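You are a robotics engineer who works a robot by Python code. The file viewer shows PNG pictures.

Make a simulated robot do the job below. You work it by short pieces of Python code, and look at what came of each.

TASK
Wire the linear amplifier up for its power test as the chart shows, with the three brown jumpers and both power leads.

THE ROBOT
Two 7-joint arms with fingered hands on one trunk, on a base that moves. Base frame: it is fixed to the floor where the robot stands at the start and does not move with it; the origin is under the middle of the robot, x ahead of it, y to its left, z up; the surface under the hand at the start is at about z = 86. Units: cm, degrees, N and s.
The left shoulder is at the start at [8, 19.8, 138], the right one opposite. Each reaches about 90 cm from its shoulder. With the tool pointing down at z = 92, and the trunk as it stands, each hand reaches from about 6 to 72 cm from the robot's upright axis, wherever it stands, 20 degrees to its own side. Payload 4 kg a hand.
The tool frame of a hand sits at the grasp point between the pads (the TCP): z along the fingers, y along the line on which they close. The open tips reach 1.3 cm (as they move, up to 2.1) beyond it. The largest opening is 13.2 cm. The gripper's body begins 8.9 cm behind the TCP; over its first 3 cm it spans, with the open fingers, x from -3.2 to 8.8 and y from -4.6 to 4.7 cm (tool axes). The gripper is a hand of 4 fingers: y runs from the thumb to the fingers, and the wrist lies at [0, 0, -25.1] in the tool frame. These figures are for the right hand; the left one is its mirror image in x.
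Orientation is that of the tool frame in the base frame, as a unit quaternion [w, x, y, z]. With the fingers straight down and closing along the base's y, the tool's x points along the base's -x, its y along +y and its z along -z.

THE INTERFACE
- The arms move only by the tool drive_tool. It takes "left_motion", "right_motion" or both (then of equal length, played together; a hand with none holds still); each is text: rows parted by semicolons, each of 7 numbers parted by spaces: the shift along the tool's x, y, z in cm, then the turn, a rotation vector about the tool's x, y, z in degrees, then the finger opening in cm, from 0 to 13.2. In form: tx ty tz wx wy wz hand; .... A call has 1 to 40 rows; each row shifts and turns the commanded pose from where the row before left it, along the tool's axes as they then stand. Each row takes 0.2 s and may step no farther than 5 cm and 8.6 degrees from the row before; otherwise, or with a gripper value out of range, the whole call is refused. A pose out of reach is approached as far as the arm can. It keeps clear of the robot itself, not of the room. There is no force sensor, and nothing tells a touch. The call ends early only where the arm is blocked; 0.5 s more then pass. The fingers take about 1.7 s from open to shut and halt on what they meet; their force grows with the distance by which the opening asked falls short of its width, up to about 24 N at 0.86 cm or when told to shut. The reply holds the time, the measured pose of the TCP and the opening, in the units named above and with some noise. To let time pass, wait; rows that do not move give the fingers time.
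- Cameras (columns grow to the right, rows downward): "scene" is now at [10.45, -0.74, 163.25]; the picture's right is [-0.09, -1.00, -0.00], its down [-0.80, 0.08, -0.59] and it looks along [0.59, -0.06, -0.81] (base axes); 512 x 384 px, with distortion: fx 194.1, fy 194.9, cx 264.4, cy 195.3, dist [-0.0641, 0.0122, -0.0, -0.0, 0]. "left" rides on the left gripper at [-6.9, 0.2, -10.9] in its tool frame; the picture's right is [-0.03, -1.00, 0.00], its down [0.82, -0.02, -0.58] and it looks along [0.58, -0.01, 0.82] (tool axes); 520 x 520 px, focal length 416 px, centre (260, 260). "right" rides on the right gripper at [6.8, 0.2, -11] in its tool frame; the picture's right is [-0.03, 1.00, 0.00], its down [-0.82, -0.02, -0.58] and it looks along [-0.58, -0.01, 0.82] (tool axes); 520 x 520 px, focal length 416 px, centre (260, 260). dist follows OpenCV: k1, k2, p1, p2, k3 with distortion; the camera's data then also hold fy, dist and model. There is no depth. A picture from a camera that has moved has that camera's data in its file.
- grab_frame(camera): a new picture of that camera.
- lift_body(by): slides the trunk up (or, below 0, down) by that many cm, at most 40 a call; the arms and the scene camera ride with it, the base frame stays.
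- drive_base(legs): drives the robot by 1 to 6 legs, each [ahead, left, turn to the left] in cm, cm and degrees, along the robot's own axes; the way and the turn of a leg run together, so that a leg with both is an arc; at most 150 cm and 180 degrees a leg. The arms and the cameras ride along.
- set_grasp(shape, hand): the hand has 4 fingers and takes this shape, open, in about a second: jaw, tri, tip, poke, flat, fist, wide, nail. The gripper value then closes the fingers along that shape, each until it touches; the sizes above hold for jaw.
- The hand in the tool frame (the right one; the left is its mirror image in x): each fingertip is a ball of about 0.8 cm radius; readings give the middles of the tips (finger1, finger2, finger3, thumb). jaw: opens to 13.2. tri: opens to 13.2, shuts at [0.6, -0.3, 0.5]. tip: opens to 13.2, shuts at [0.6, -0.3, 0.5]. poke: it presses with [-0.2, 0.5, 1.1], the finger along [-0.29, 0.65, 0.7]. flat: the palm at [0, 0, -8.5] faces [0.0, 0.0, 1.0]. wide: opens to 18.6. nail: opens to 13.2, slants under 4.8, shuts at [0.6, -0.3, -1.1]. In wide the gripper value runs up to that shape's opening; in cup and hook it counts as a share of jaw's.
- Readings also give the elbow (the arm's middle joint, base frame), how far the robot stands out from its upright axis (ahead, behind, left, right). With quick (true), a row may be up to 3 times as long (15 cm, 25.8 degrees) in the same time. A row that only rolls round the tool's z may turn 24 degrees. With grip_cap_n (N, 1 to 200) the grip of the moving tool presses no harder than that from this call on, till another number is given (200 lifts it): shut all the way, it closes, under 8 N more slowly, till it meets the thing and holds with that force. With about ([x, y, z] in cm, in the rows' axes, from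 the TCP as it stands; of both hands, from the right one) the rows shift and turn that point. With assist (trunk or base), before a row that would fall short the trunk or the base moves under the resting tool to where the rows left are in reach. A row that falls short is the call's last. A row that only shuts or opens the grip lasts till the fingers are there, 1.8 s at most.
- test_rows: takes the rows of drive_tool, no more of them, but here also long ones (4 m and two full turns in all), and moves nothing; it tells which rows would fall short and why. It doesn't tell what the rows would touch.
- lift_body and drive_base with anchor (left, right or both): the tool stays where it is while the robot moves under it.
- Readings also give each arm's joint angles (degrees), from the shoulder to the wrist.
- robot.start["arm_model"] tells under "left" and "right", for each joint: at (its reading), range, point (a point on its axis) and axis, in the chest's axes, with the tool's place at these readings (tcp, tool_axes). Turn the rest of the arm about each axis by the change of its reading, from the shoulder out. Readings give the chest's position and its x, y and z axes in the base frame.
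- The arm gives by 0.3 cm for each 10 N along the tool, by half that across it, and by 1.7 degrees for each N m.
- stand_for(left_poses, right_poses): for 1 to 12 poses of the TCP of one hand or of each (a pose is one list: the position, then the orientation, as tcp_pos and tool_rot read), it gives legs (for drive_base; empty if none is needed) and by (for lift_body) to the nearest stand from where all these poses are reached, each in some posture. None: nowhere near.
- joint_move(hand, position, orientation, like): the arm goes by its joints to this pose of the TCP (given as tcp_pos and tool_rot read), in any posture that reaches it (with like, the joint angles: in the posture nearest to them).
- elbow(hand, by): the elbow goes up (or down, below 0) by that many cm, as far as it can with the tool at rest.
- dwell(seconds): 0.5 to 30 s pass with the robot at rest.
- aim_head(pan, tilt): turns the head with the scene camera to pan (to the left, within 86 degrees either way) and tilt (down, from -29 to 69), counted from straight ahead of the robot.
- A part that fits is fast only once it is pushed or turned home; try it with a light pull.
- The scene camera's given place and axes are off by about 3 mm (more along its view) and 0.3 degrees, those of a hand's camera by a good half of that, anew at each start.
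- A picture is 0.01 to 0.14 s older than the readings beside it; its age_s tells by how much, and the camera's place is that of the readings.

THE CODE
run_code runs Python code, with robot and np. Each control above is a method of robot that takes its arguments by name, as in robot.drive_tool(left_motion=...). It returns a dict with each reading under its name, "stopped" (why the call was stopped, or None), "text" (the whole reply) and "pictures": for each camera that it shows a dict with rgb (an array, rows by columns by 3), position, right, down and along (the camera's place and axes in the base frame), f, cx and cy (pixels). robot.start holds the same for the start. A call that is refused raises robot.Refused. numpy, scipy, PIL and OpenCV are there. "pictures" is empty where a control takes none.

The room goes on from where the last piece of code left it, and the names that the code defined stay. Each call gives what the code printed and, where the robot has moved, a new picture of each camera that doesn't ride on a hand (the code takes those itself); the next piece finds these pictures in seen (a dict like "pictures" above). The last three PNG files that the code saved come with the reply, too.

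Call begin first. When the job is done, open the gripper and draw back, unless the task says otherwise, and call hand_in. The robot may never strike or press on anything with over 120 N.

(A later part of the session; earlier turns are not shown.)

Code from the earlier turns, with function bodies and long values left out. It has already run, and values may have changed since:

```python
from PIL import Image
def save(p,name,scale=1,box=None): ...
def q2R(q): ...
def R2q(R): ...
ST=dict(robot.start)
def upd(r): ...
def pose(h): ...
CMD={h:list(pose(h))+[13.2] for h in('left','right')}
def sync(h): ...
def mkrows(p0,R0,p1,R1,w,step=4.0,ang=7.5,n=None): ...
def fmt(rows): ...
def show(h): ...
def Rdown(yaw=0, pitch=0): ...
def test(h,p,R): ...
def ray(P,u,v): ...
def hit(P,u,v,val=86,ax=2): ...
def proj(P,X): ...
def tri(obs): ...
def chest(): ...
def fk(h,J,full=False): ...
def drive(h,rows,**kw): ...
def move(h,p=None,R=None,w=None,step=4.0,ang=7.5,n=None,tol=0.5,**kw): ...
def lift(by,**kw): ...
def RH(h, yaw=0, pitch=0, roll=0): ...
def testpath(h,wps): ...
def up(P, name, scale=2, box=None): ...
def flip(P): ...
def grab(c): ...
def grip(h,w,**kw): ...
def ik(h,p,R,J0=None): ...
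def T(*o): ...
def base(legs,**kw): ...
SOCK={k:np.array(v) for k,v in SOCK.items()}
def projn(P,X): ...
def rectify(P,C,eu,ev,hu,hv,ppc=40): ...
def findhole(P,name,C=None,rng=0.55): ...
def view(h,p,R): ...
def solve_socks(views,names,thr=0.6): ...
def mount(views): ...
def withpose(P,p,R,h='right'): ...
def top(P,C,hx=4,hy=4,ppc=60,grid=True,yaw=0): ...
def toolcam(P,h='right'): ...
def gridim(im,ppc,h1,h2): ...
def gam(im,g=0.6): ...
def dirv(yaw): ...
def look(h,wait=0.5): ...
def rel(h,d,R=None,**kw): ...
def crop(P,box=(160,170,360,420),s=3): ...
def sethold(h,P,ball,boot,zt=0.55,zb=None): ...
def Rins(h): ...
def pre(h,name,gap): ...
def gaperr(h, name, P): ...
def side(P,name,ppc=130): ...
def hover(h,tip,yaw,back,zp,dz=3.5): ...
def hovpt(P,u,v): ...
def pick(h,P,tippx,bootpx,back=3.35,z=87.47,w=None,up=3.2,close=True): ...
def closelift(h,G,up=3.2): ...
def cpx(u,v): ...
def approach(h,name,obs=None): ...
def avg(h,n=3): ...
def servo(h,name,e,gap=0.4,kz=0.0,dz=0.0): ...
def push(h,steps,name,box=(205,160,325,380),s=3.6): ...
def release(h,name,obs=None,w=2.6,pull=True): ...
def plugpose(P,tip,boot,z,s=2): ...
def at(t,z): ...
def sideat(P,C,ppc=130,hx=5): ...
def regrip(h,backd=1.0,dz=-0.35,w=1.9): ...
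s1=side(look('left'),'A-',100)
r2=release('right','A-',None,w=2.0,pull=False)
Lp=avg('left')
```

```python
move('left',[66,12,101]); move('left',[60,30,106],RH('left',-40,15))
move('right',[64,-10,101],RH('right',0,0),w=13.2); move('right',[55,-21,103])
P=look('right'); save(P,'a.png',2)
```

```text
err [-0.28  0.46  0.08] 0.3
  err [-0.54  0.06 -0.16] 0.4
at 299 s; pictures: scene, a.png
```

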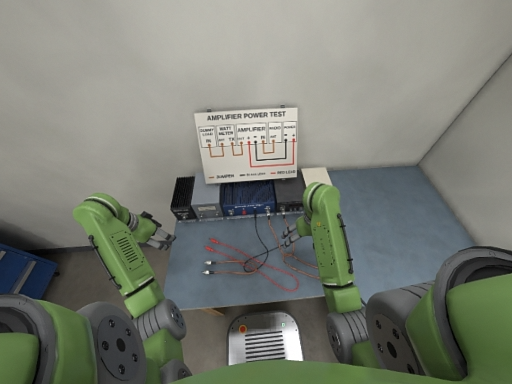

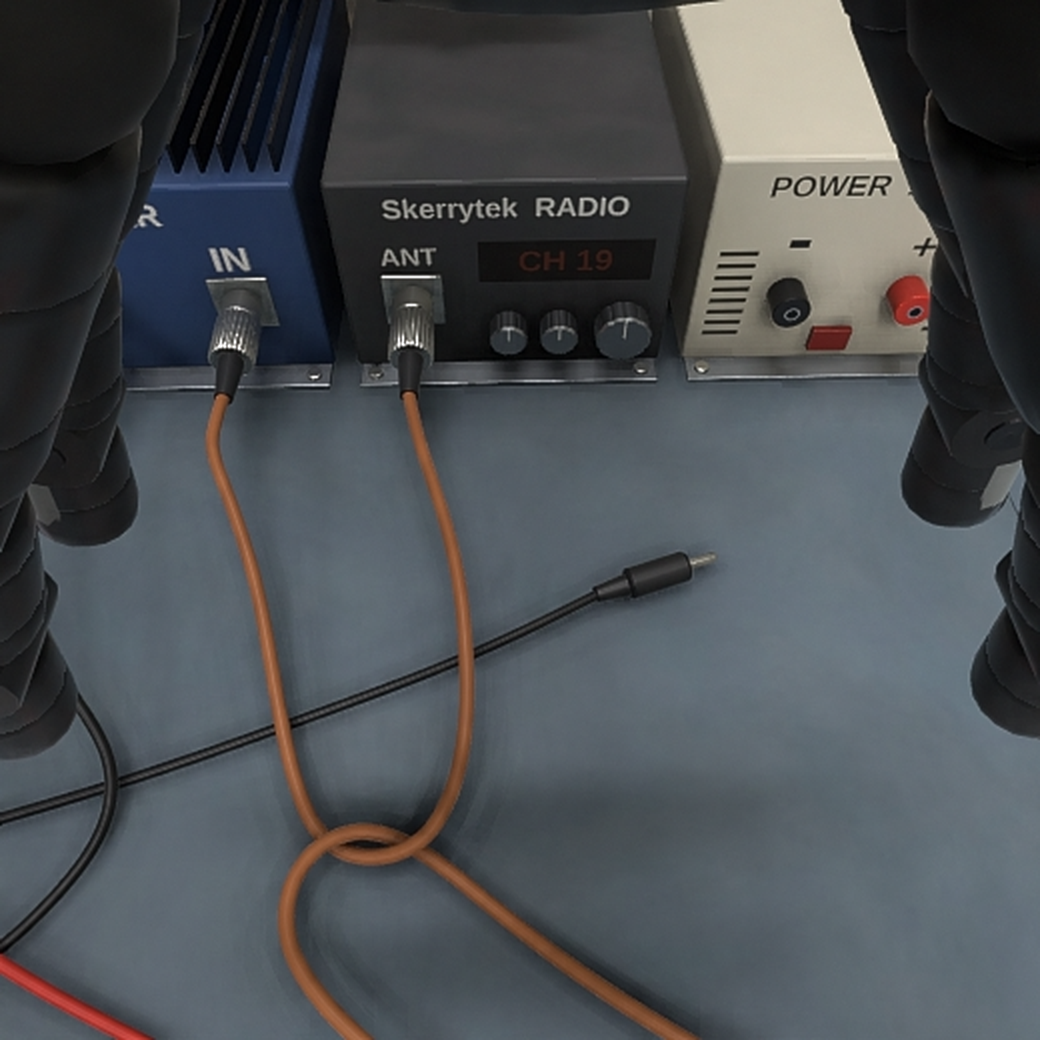

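```python
t1,y1=plugpose(P,(715,555),(596,594),86.65)
grip('right',2.0)
move('right',[t1[0]-1,t1[1]+3.1,97],RH('right',y1))
P=hover('right',t1,y1,3.3,86.65); show('right')
```

```text
tip [ 65.55 -28.61  86.65] yaw -71.2 len 5.03
read-cmd [ 0.09  0.03 -0.16] 1.98
right p [ 64.58 -25.46  90.49] x [-0.32  0.95  0.  ] y [ 0.95  0.32 -0.  ] z [-0. -0. -1.] w 1.98 J [4.3, -4.4, 29.1, 77.6, 134.4, 128.0, 111.3] t 305.0
at 305 s; pictures: scene, a.png
```

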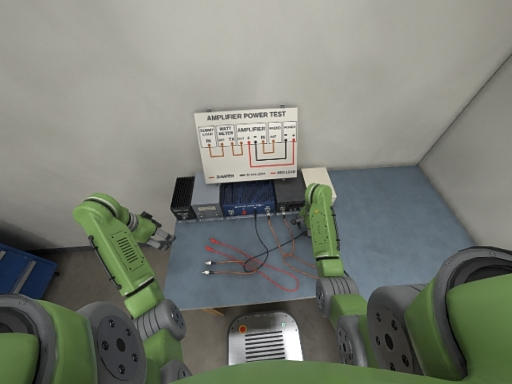

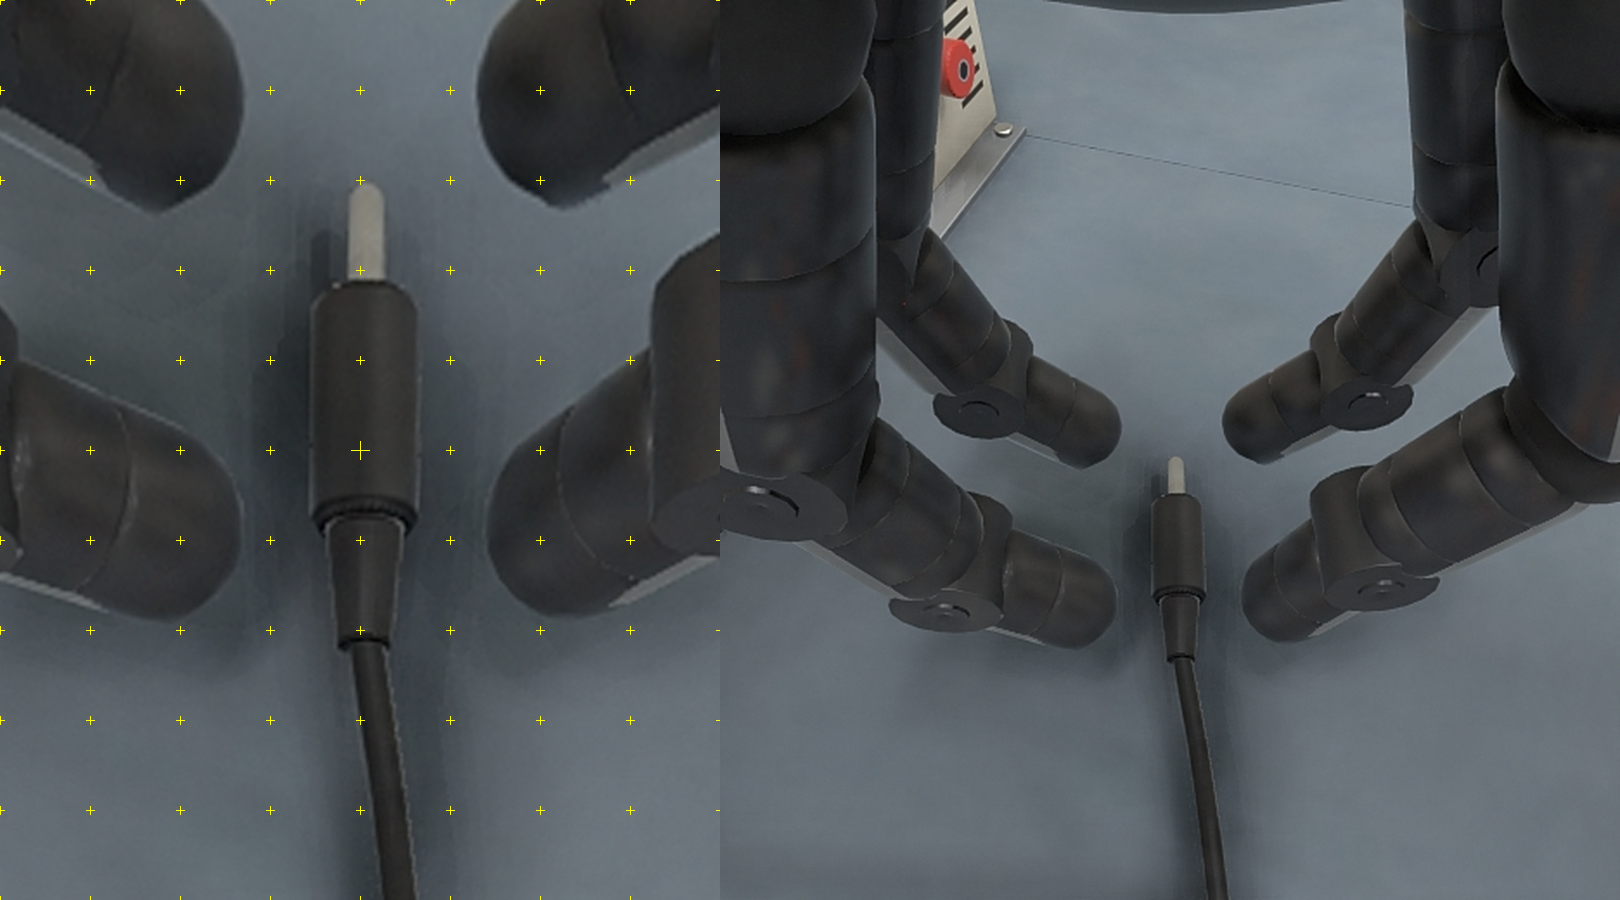

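```python
G=pick('right',P,(367,183),(364,645),back=3.4,z=87.35,close=False)
Image.fromarray(np.hstack([np.zeros((945,1170,3),np.uint8),crop(G,(200,190,330,400),4.5)])).save('b.png')
```

```text
tip [ 65.47 -28.61  86.65] yaw -71.5 len 5.13
down [ 64.33 -25.36  87.46]
at 307 s; pictures: scene, b.png
```

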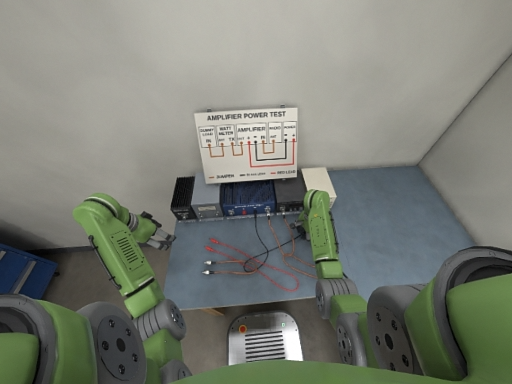

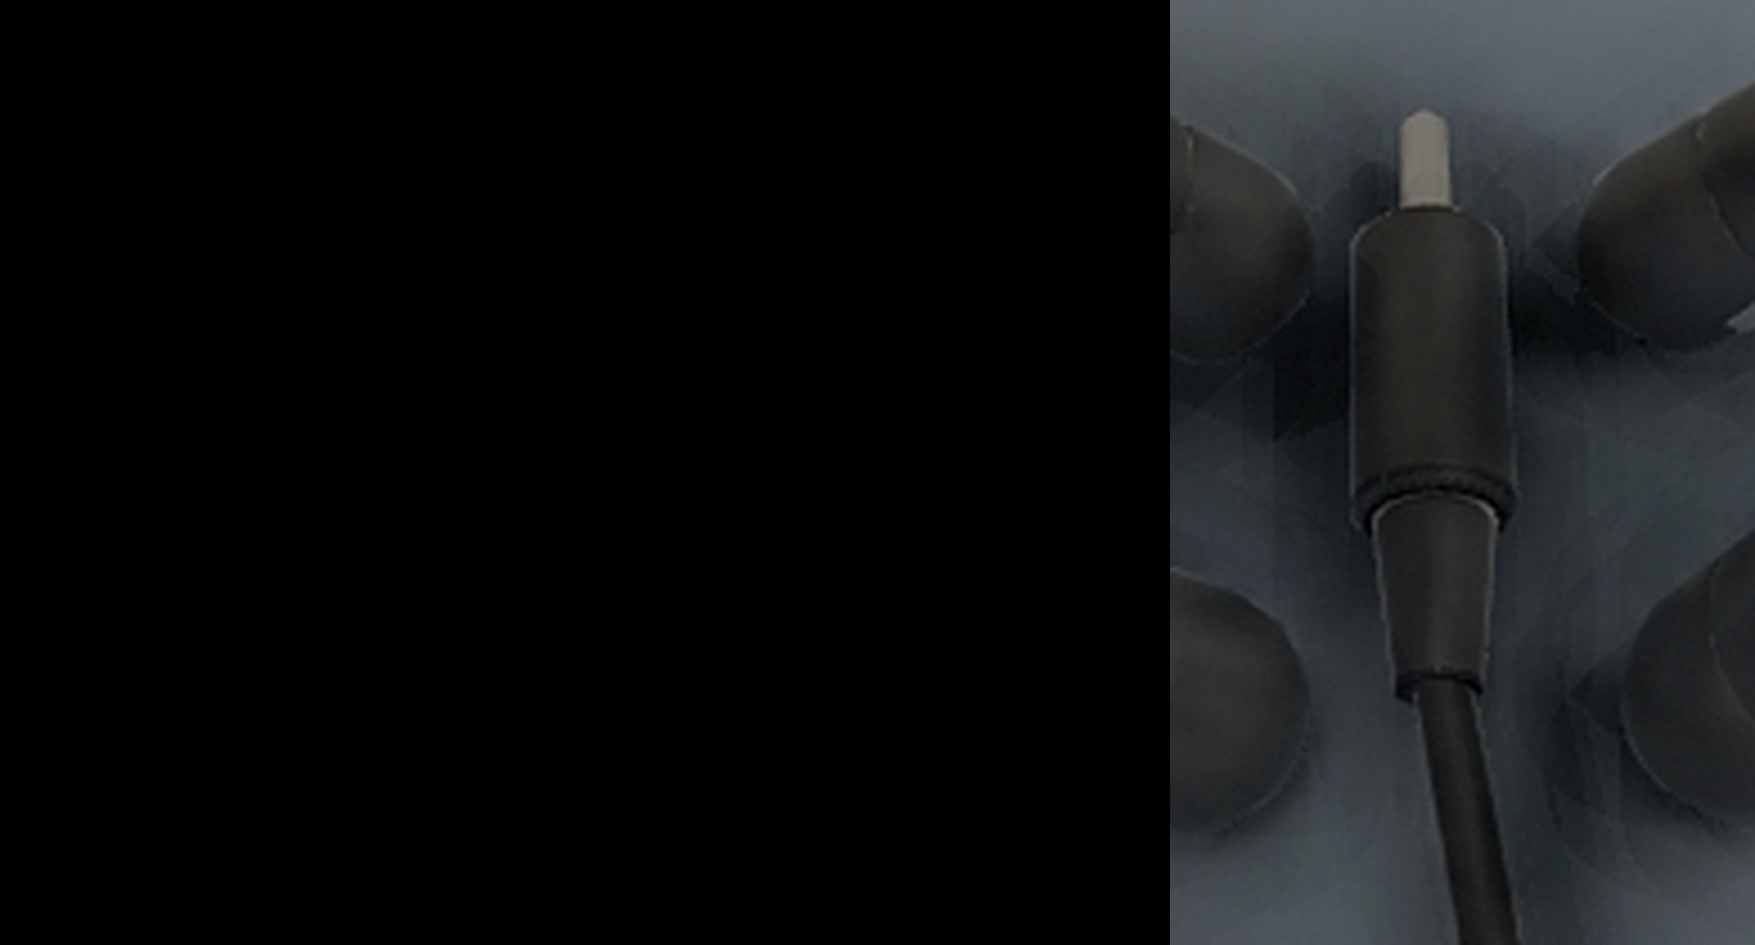

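```python
G2=closelift('right',G,up=3.5)
move('right',[66,-30,91.5],RH('right',-45),step=1.5); move('right',[67,-33,91.5],RH('right',-15),step=1.5); move('right',[68,-32.8,91.3],RH('right',0),step=1.5)
G3=look('right'); save(G3,'c.png',2)
def pad(P): Image.fromarray(np.hstack([np.zeros((945,1170,3),np.uint8),crop(P,(200,190,330,400),4.5)])).save('b.png')
pad(G3)
print(testpath('left',[([62,5,104],RH('left',-60,15)),([66,-17,100],RH('left',-78,18)),([67.5,-19,97],RH('left',-80,18))]))
```

```text
0.03 [[1.82, 0.9, 0.46], [-1.77, 1.04, 0.48], [-1.8, -1.03, 0.57], [1.87, -0.71, 0.56]]
every row is in reach
True
at 315 s; pictures: scene, a.png, c.png, b.png
```

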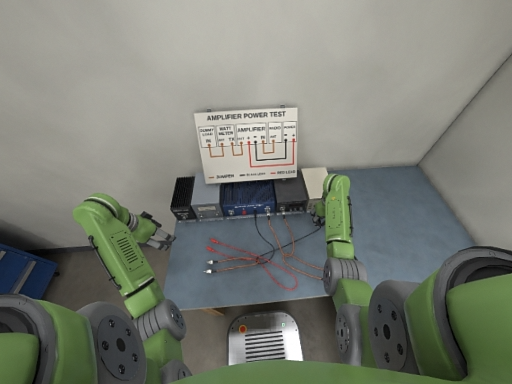

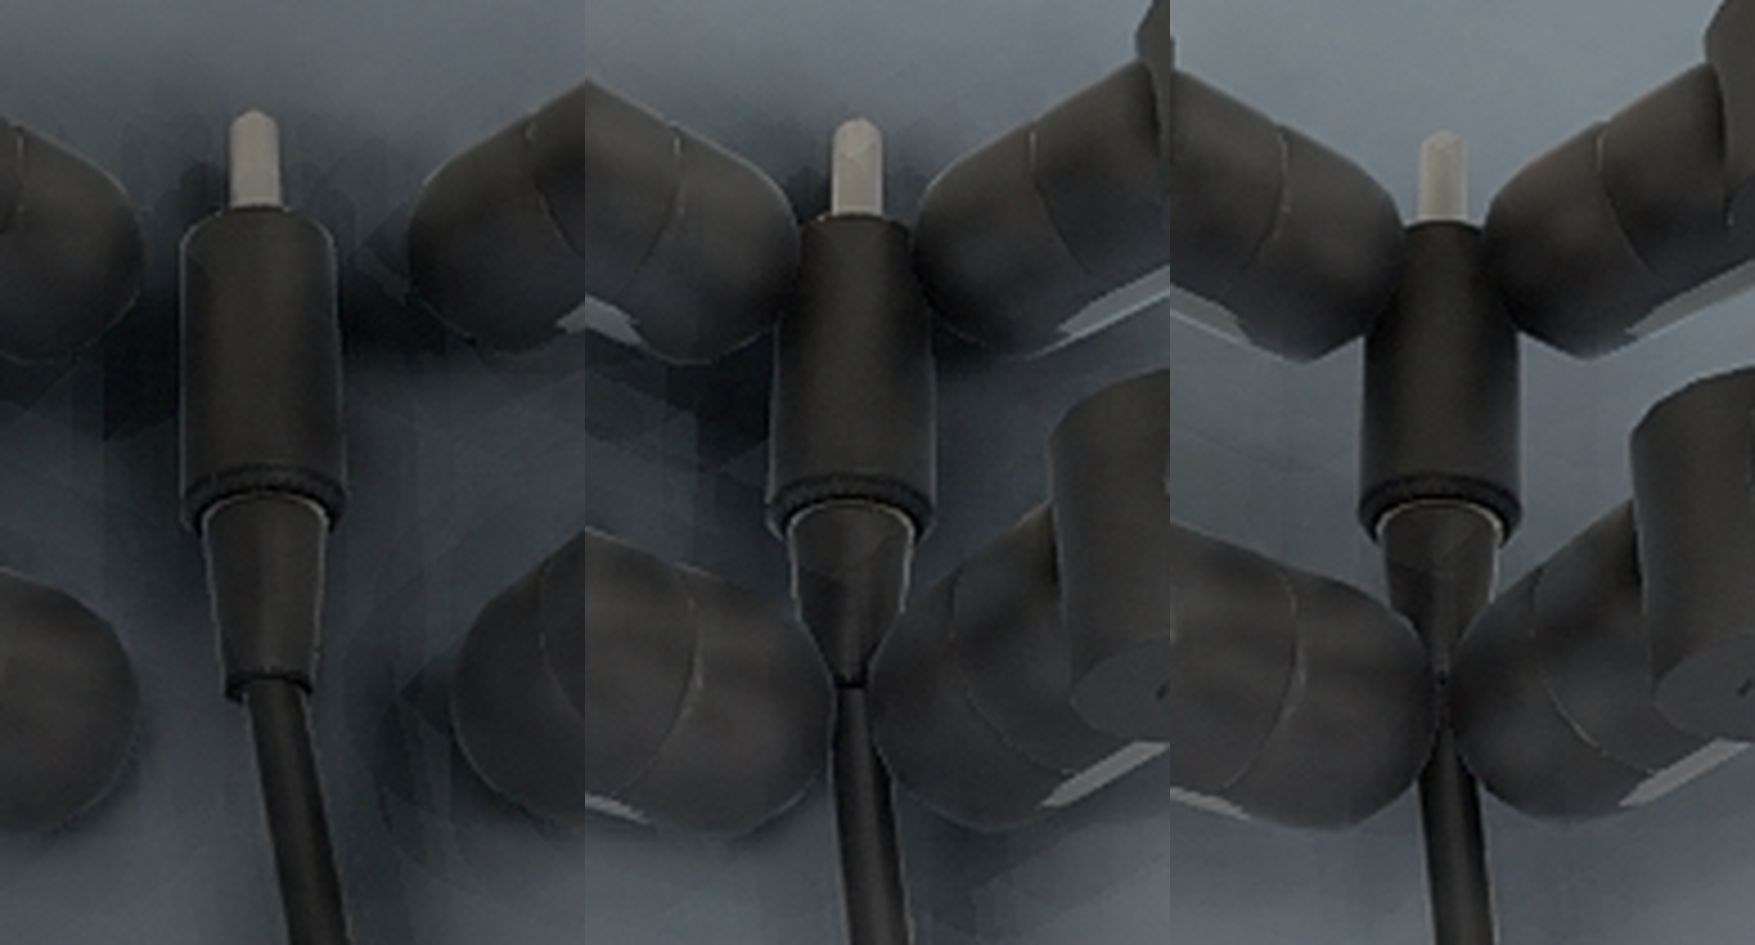

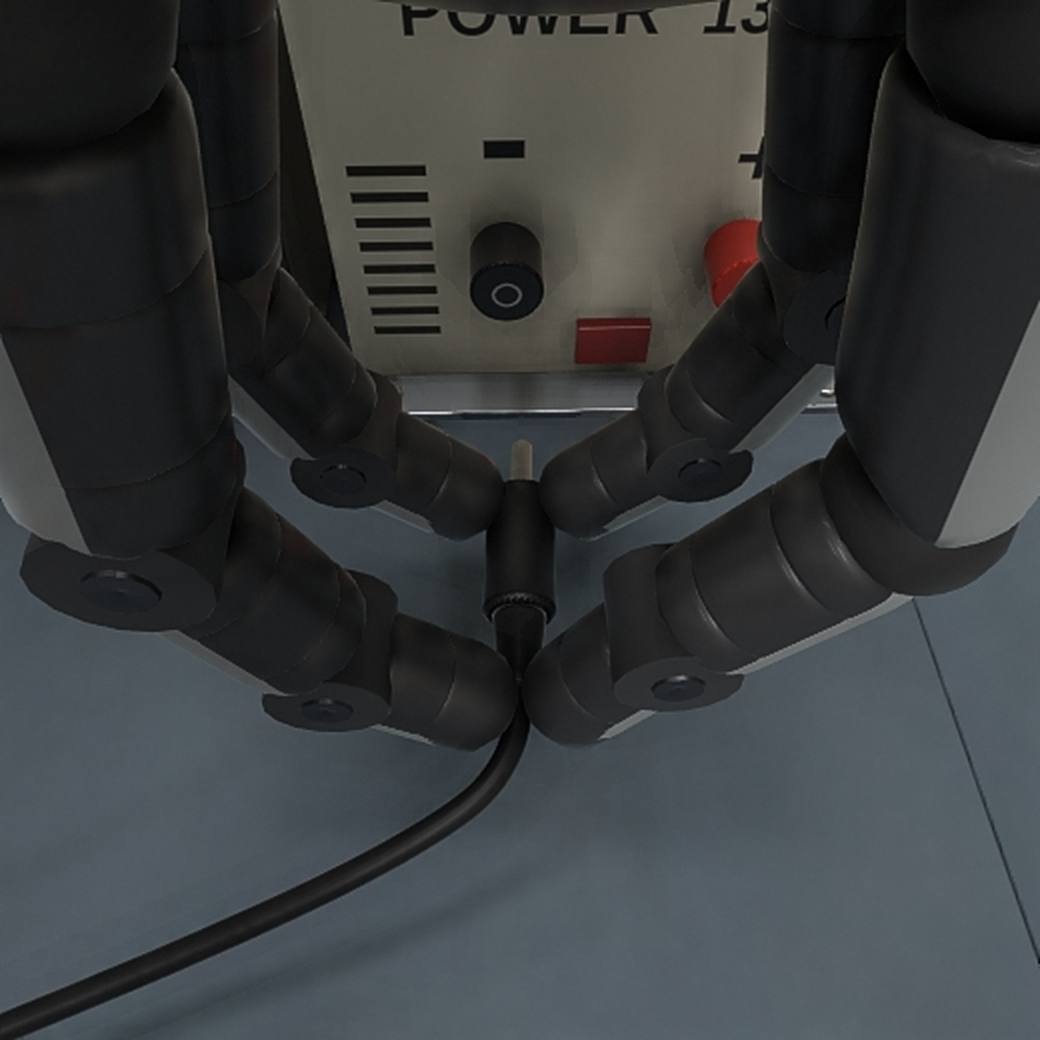

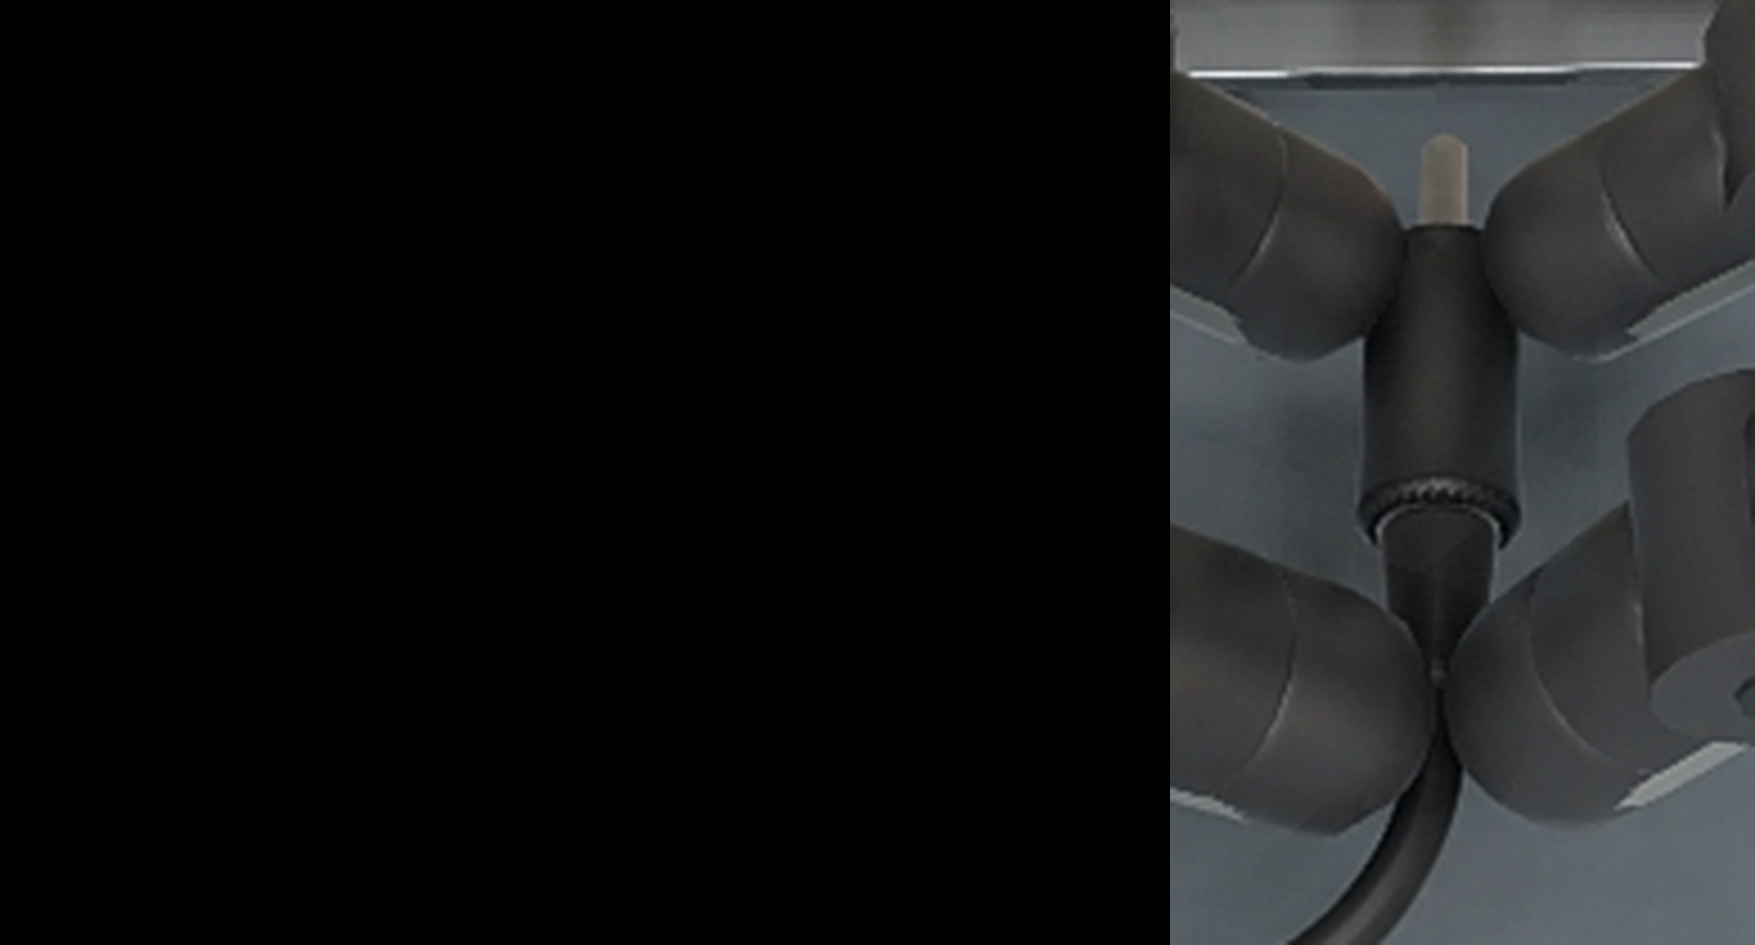

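```python
sethold('right',G3,cpx(1444,157),cpx(1438,690),0.97,0.74)
e=approach('right','P-')
move('left',[62,5,104],RH('left',-60,15)); move('left',[66,-17,100],RH('left',-78,18)); move('left',[67.5,-19,97],RH('left',-80,18))
Lp=avg('left'); Image.fromarray(side(Lp,'P-')).save('b.png'); save(Lp,'c.png',1.6)
```

```text
tip [-3.47 -0.13  0.98] dir [-1.   -0.04  0.05] len 5.062493205517953
hole-tip [2.31 0.05 0.32] score 0.79 px [260.12 173.94] | cmd [ 69.38 -32.78  91.03] read [ 69.44 -32.78  90.91]
hole-tip [1.04 0.07 0.26] score 0.80 px [259.3  196.81] | cmd [ 70.58 -32.73  91.03] read [ 70.69 -32.87  90.75]
  err [0.19 0.46 0.11] 0.2
at 324 s; pictures: scene, a.png, b.png, c.png
```

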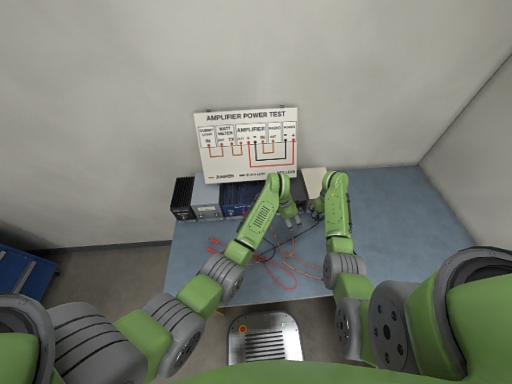

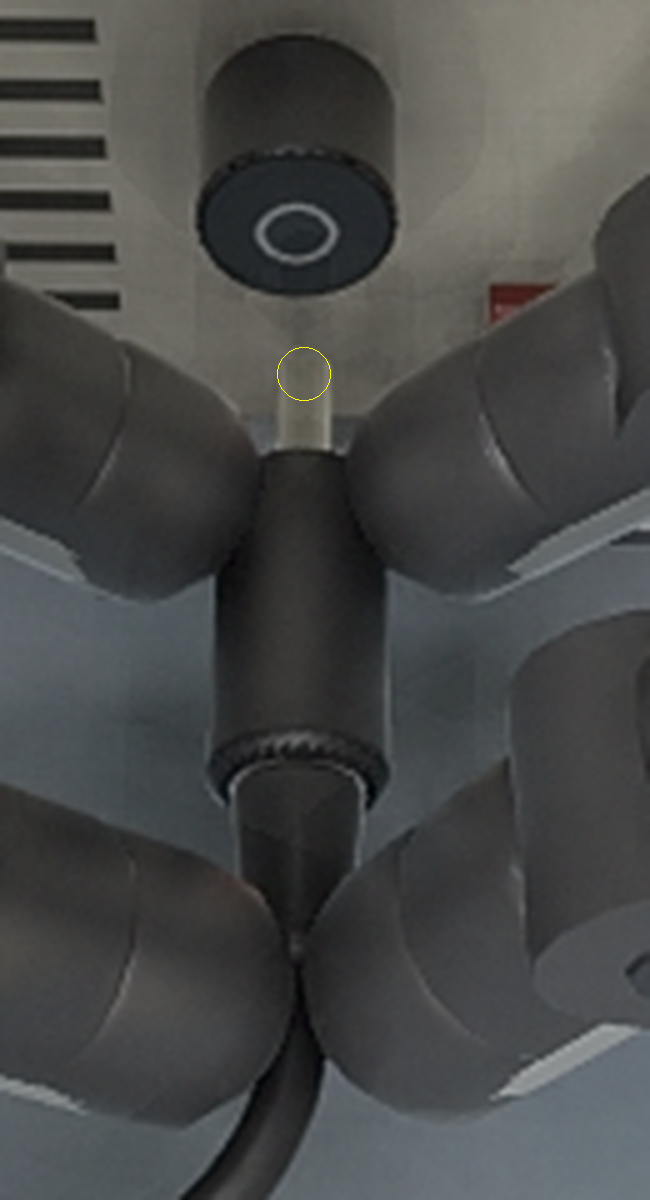

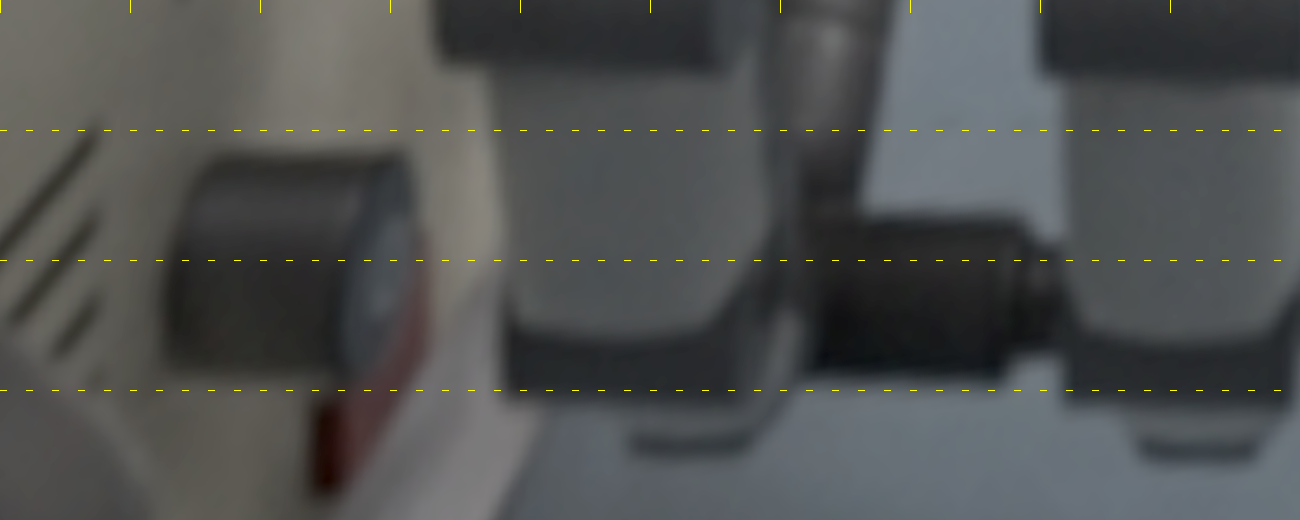

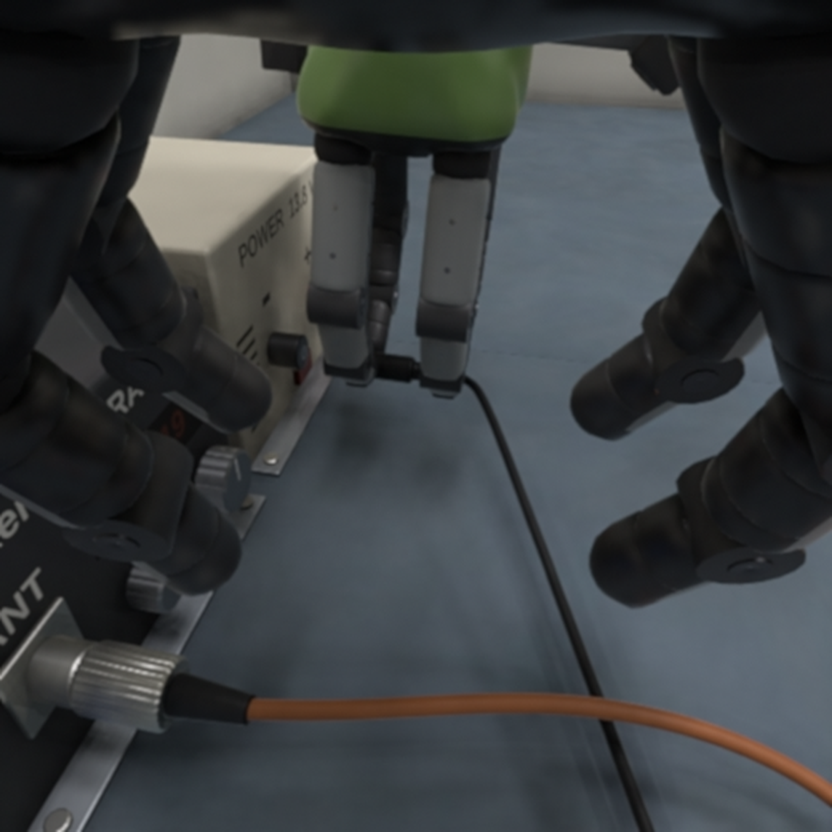

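```python
e,P=servo('right','P-',e,dz=0.26,gap=0.45)
s0=side(look('left'),'P-',100)
PP=push('right',[0.4,0.4],'P-',s=5); Image.fromarray(np.vstack([s0,side(look('left'),'P-',100)])).save('b.png')
```

```text
hole-tip [ 0.36 -0.06  0.18] score 0.77 px [262.7  210.79] | cmd [ 71.17 -32.68  91.29] read [ 71.18 -32.62  91.08]
[ 71.57 -32.68  91.29] [ 71.55 -32.68  91.21] lag 0.02
[ 71.97 -32.68  91.29] [ 71.87 -32.73  91.19] lag 0.10
at 330 s; pictures: scene, a.png, b.png
```

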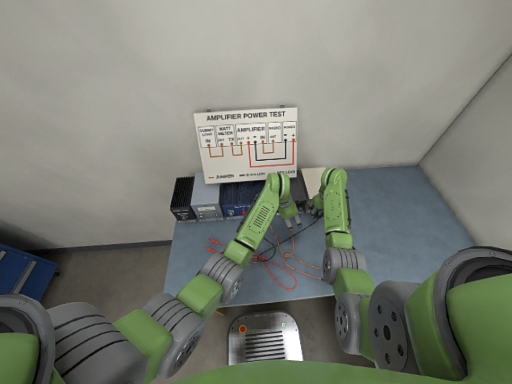

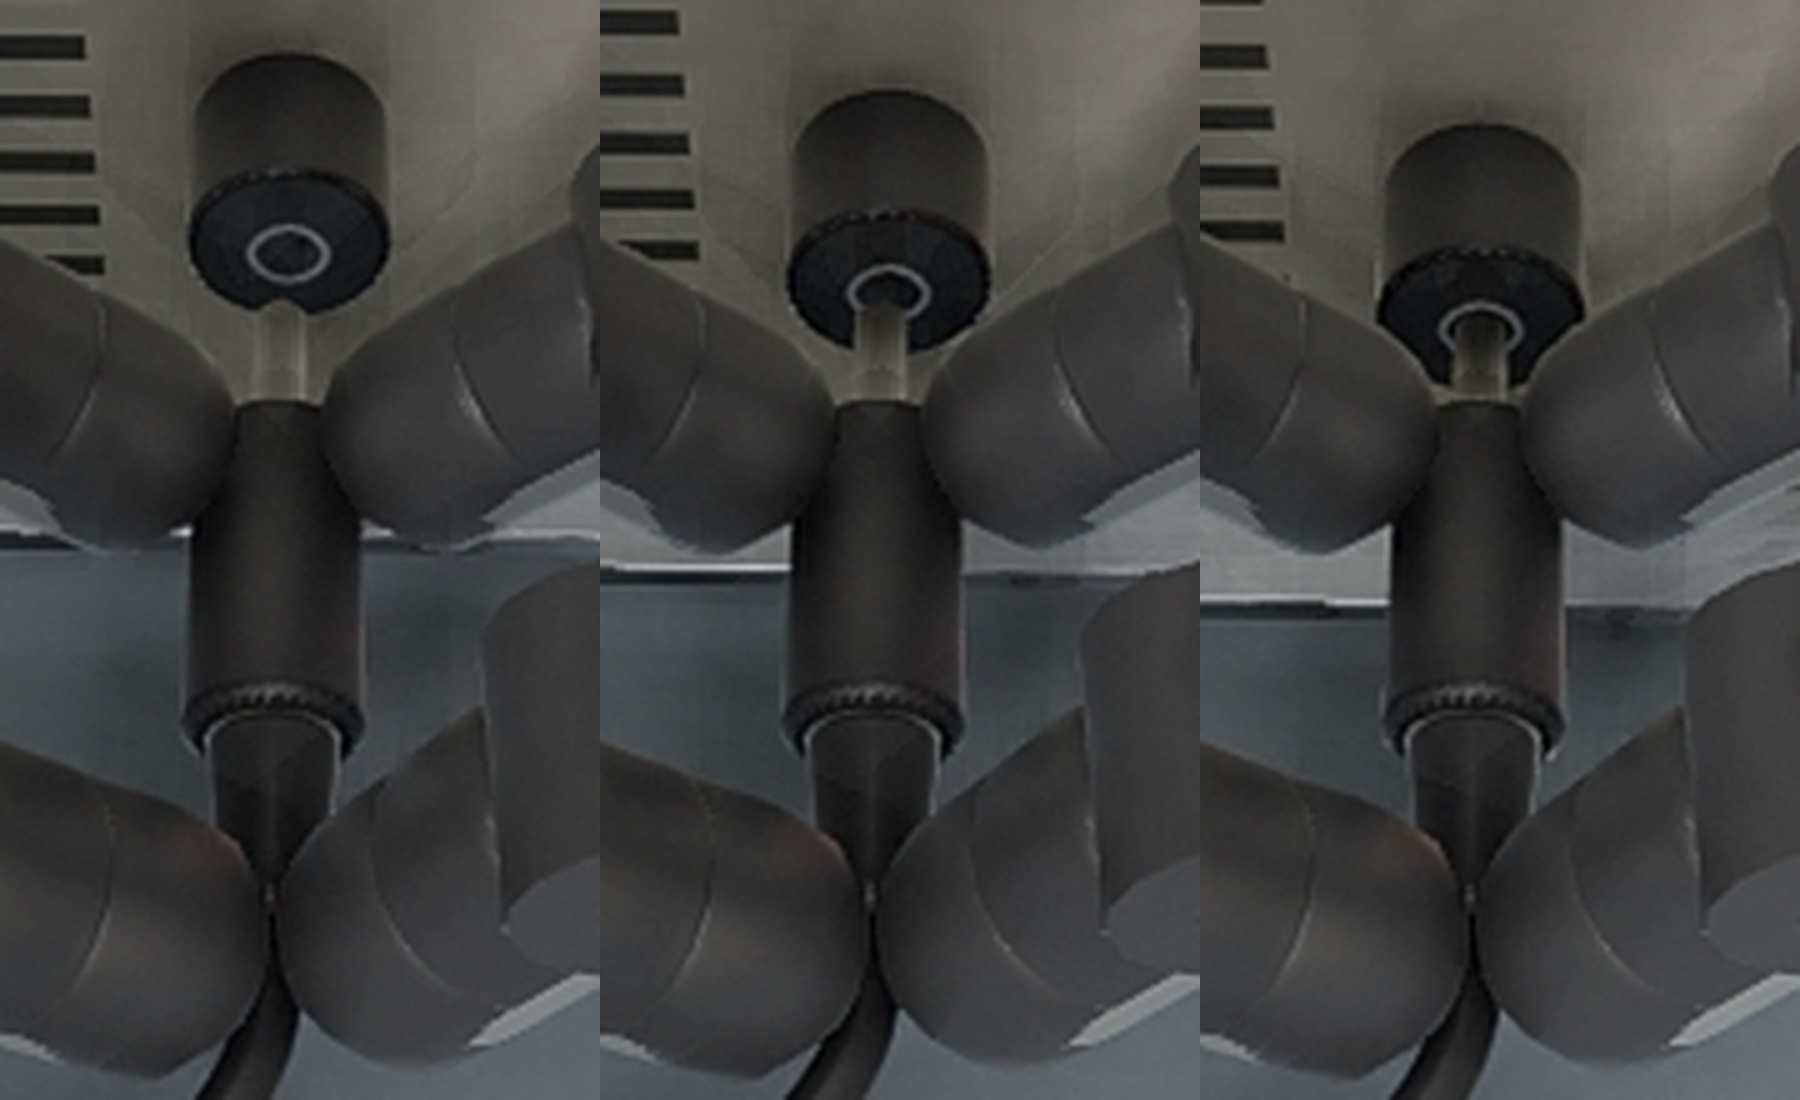

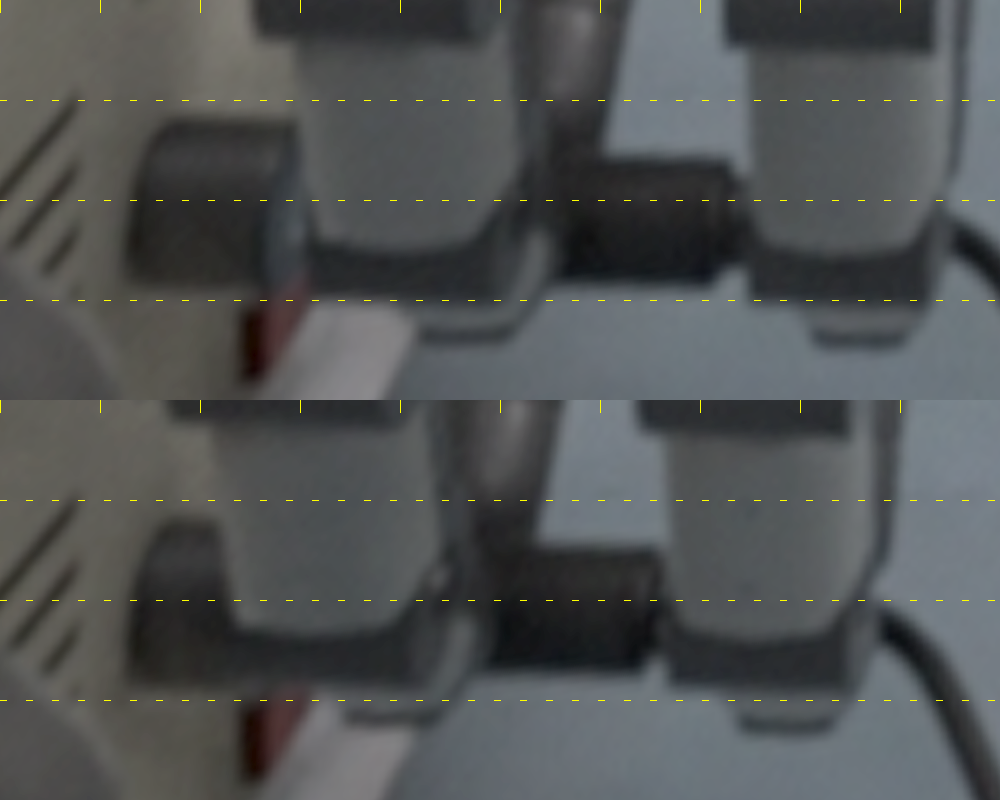

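```python
PP=push('right',[0.45,0.35,0.3],'P-'); Image.fromarray(side(look('left'),'P-',100)).save('b.png')
```

```text
[ 72.42 -32.68  91.29] [ 72.27 -32.75  91.2 ] lag 0.15
[ 72.77 -32.68  91.29] [ 72.44 -32.65  91.16] lag 0.33
[ 73.07 -32.68  91.29] [ 72.48 -32.6   91.25] lag 0.59
at 335 s; pictures: scene, a.png, b.png
```

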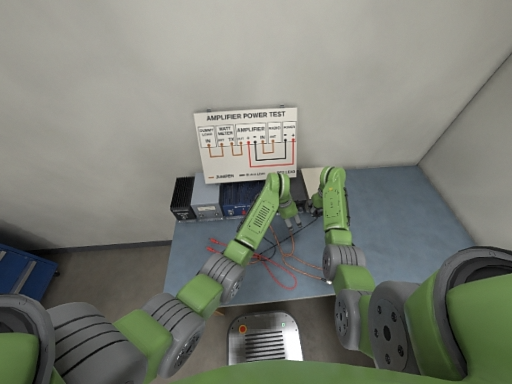

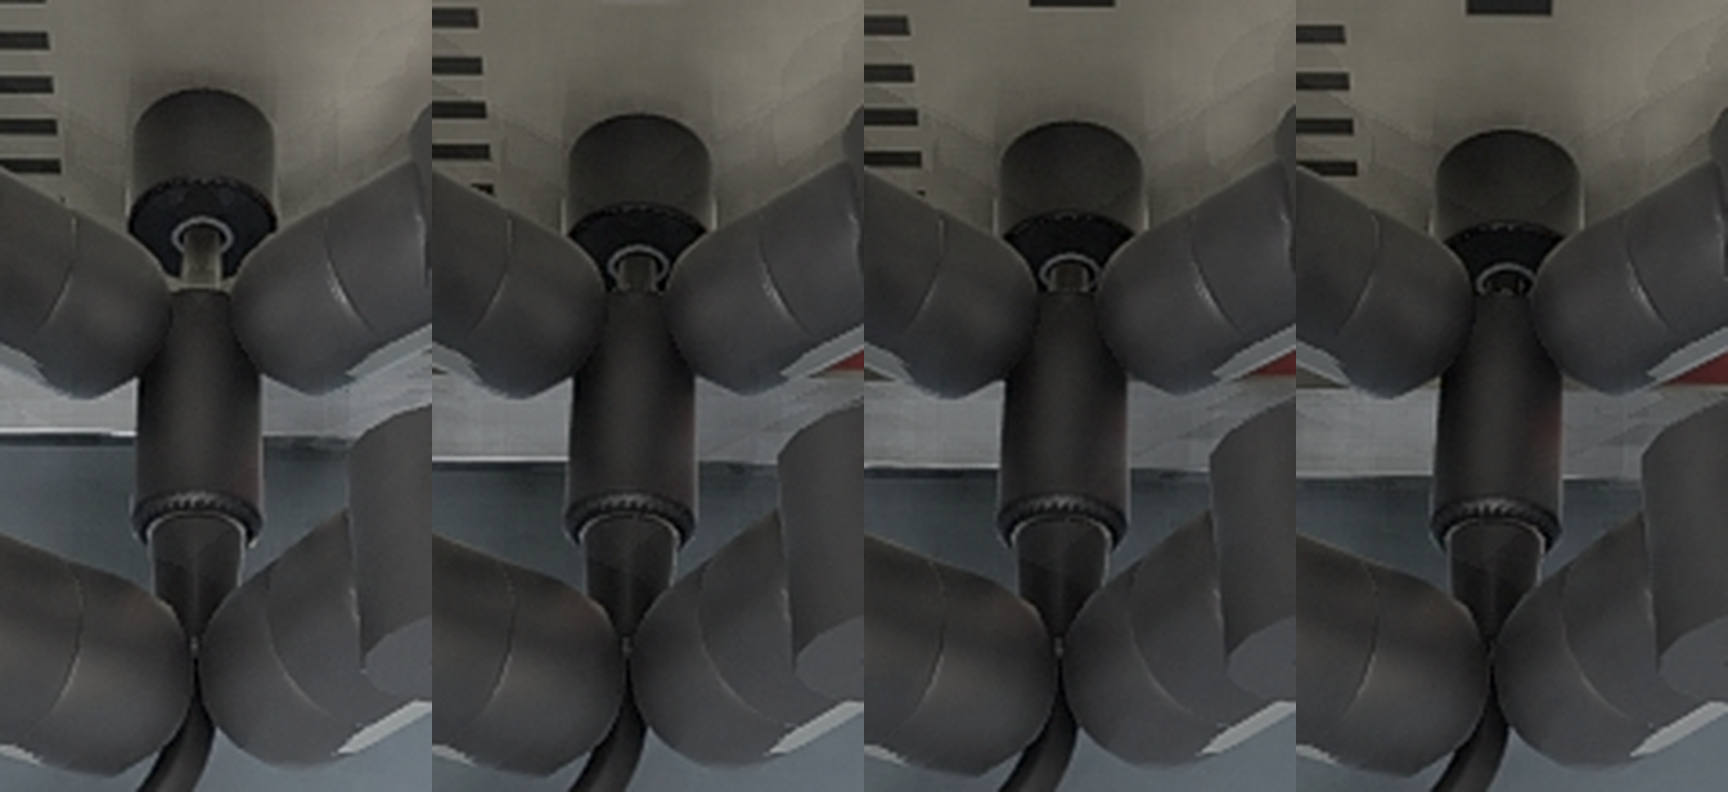

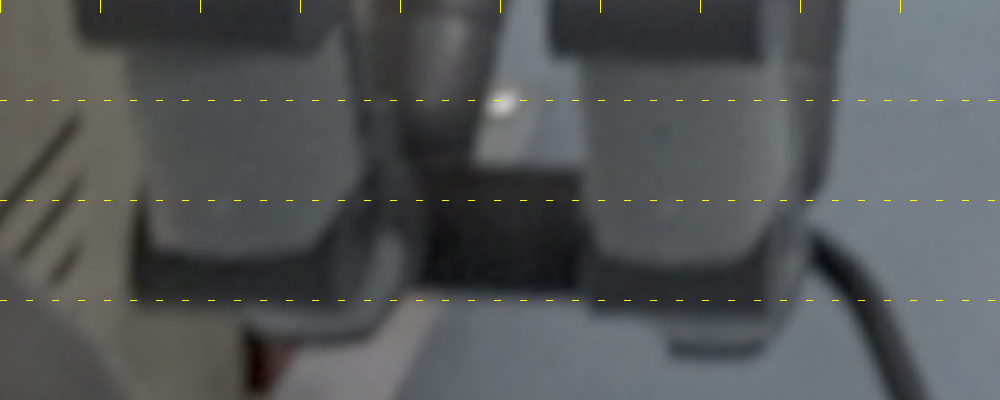

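```python
def regrip(h,name,x=72.0,z=90.68,w=2.0,obs=None,yaw=0.5):
    p=CMD[h][0].copy(); p[0]=pose(h)[0][0]+0.15; move(h,p,step=0.3,tol=2)
    grip(h,w); move(h,[x,SOCK[name][1]+0.04,z],RH(h,yaw),step=0.4); Q=look(h); print(Q['tcp'][0])
    if obs: Image.fromarray(side(look(obs),name,100)).save('b.png')
    Image.fromarray(crop(Q,(205,150,325,400),4.5)).save('a.png'); return Q
Q=regrip('right','P-',obs='left')
```

```text
[ 71.8  -32.73  90.59]
at 339 s; pictures: scene, b.png, a.png
```

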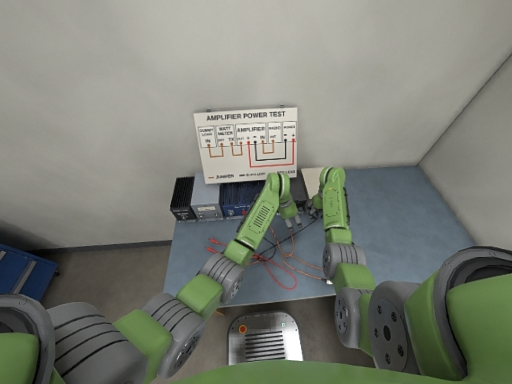

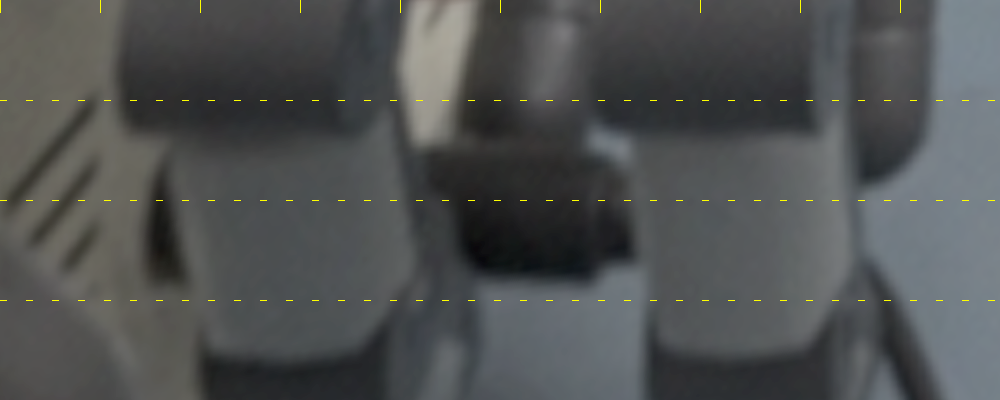

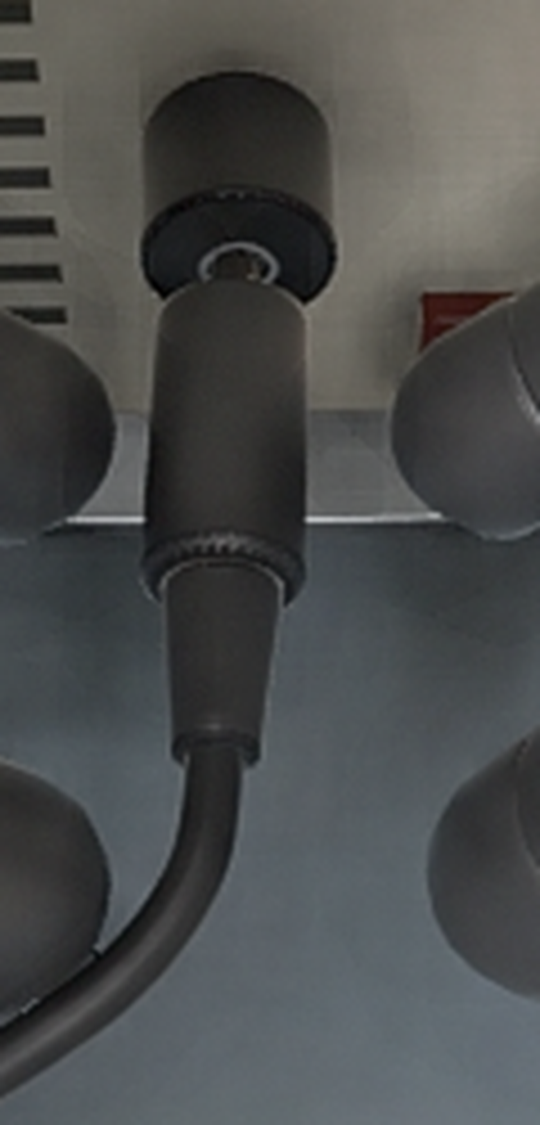

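```python
rel('right',[0.17,0.1,0],step=0.3); grip('right',0,grip_cap_n=7); grip('right',0,grip_cap_n=200)
PP=push('right',[0.45,0.3,0.3],'P-',box=(205,150,325,400)); Image.fromarray(side(look('left'),'P-',100)).save('b.png')
```

```text
[ 72.62 -32.65  90.68] [ 72.09 -32.53  90.47] lag 0.53
[ 72.92 -32.65  90.68] [ 72.23 -32.6   90.43] lag 0.69
[ 73.22 -32.65  90.68] [ 72.27 -32.62  90.4 ] lag 0.95
at 346 s; pictures: scene, a.png, b.png
```

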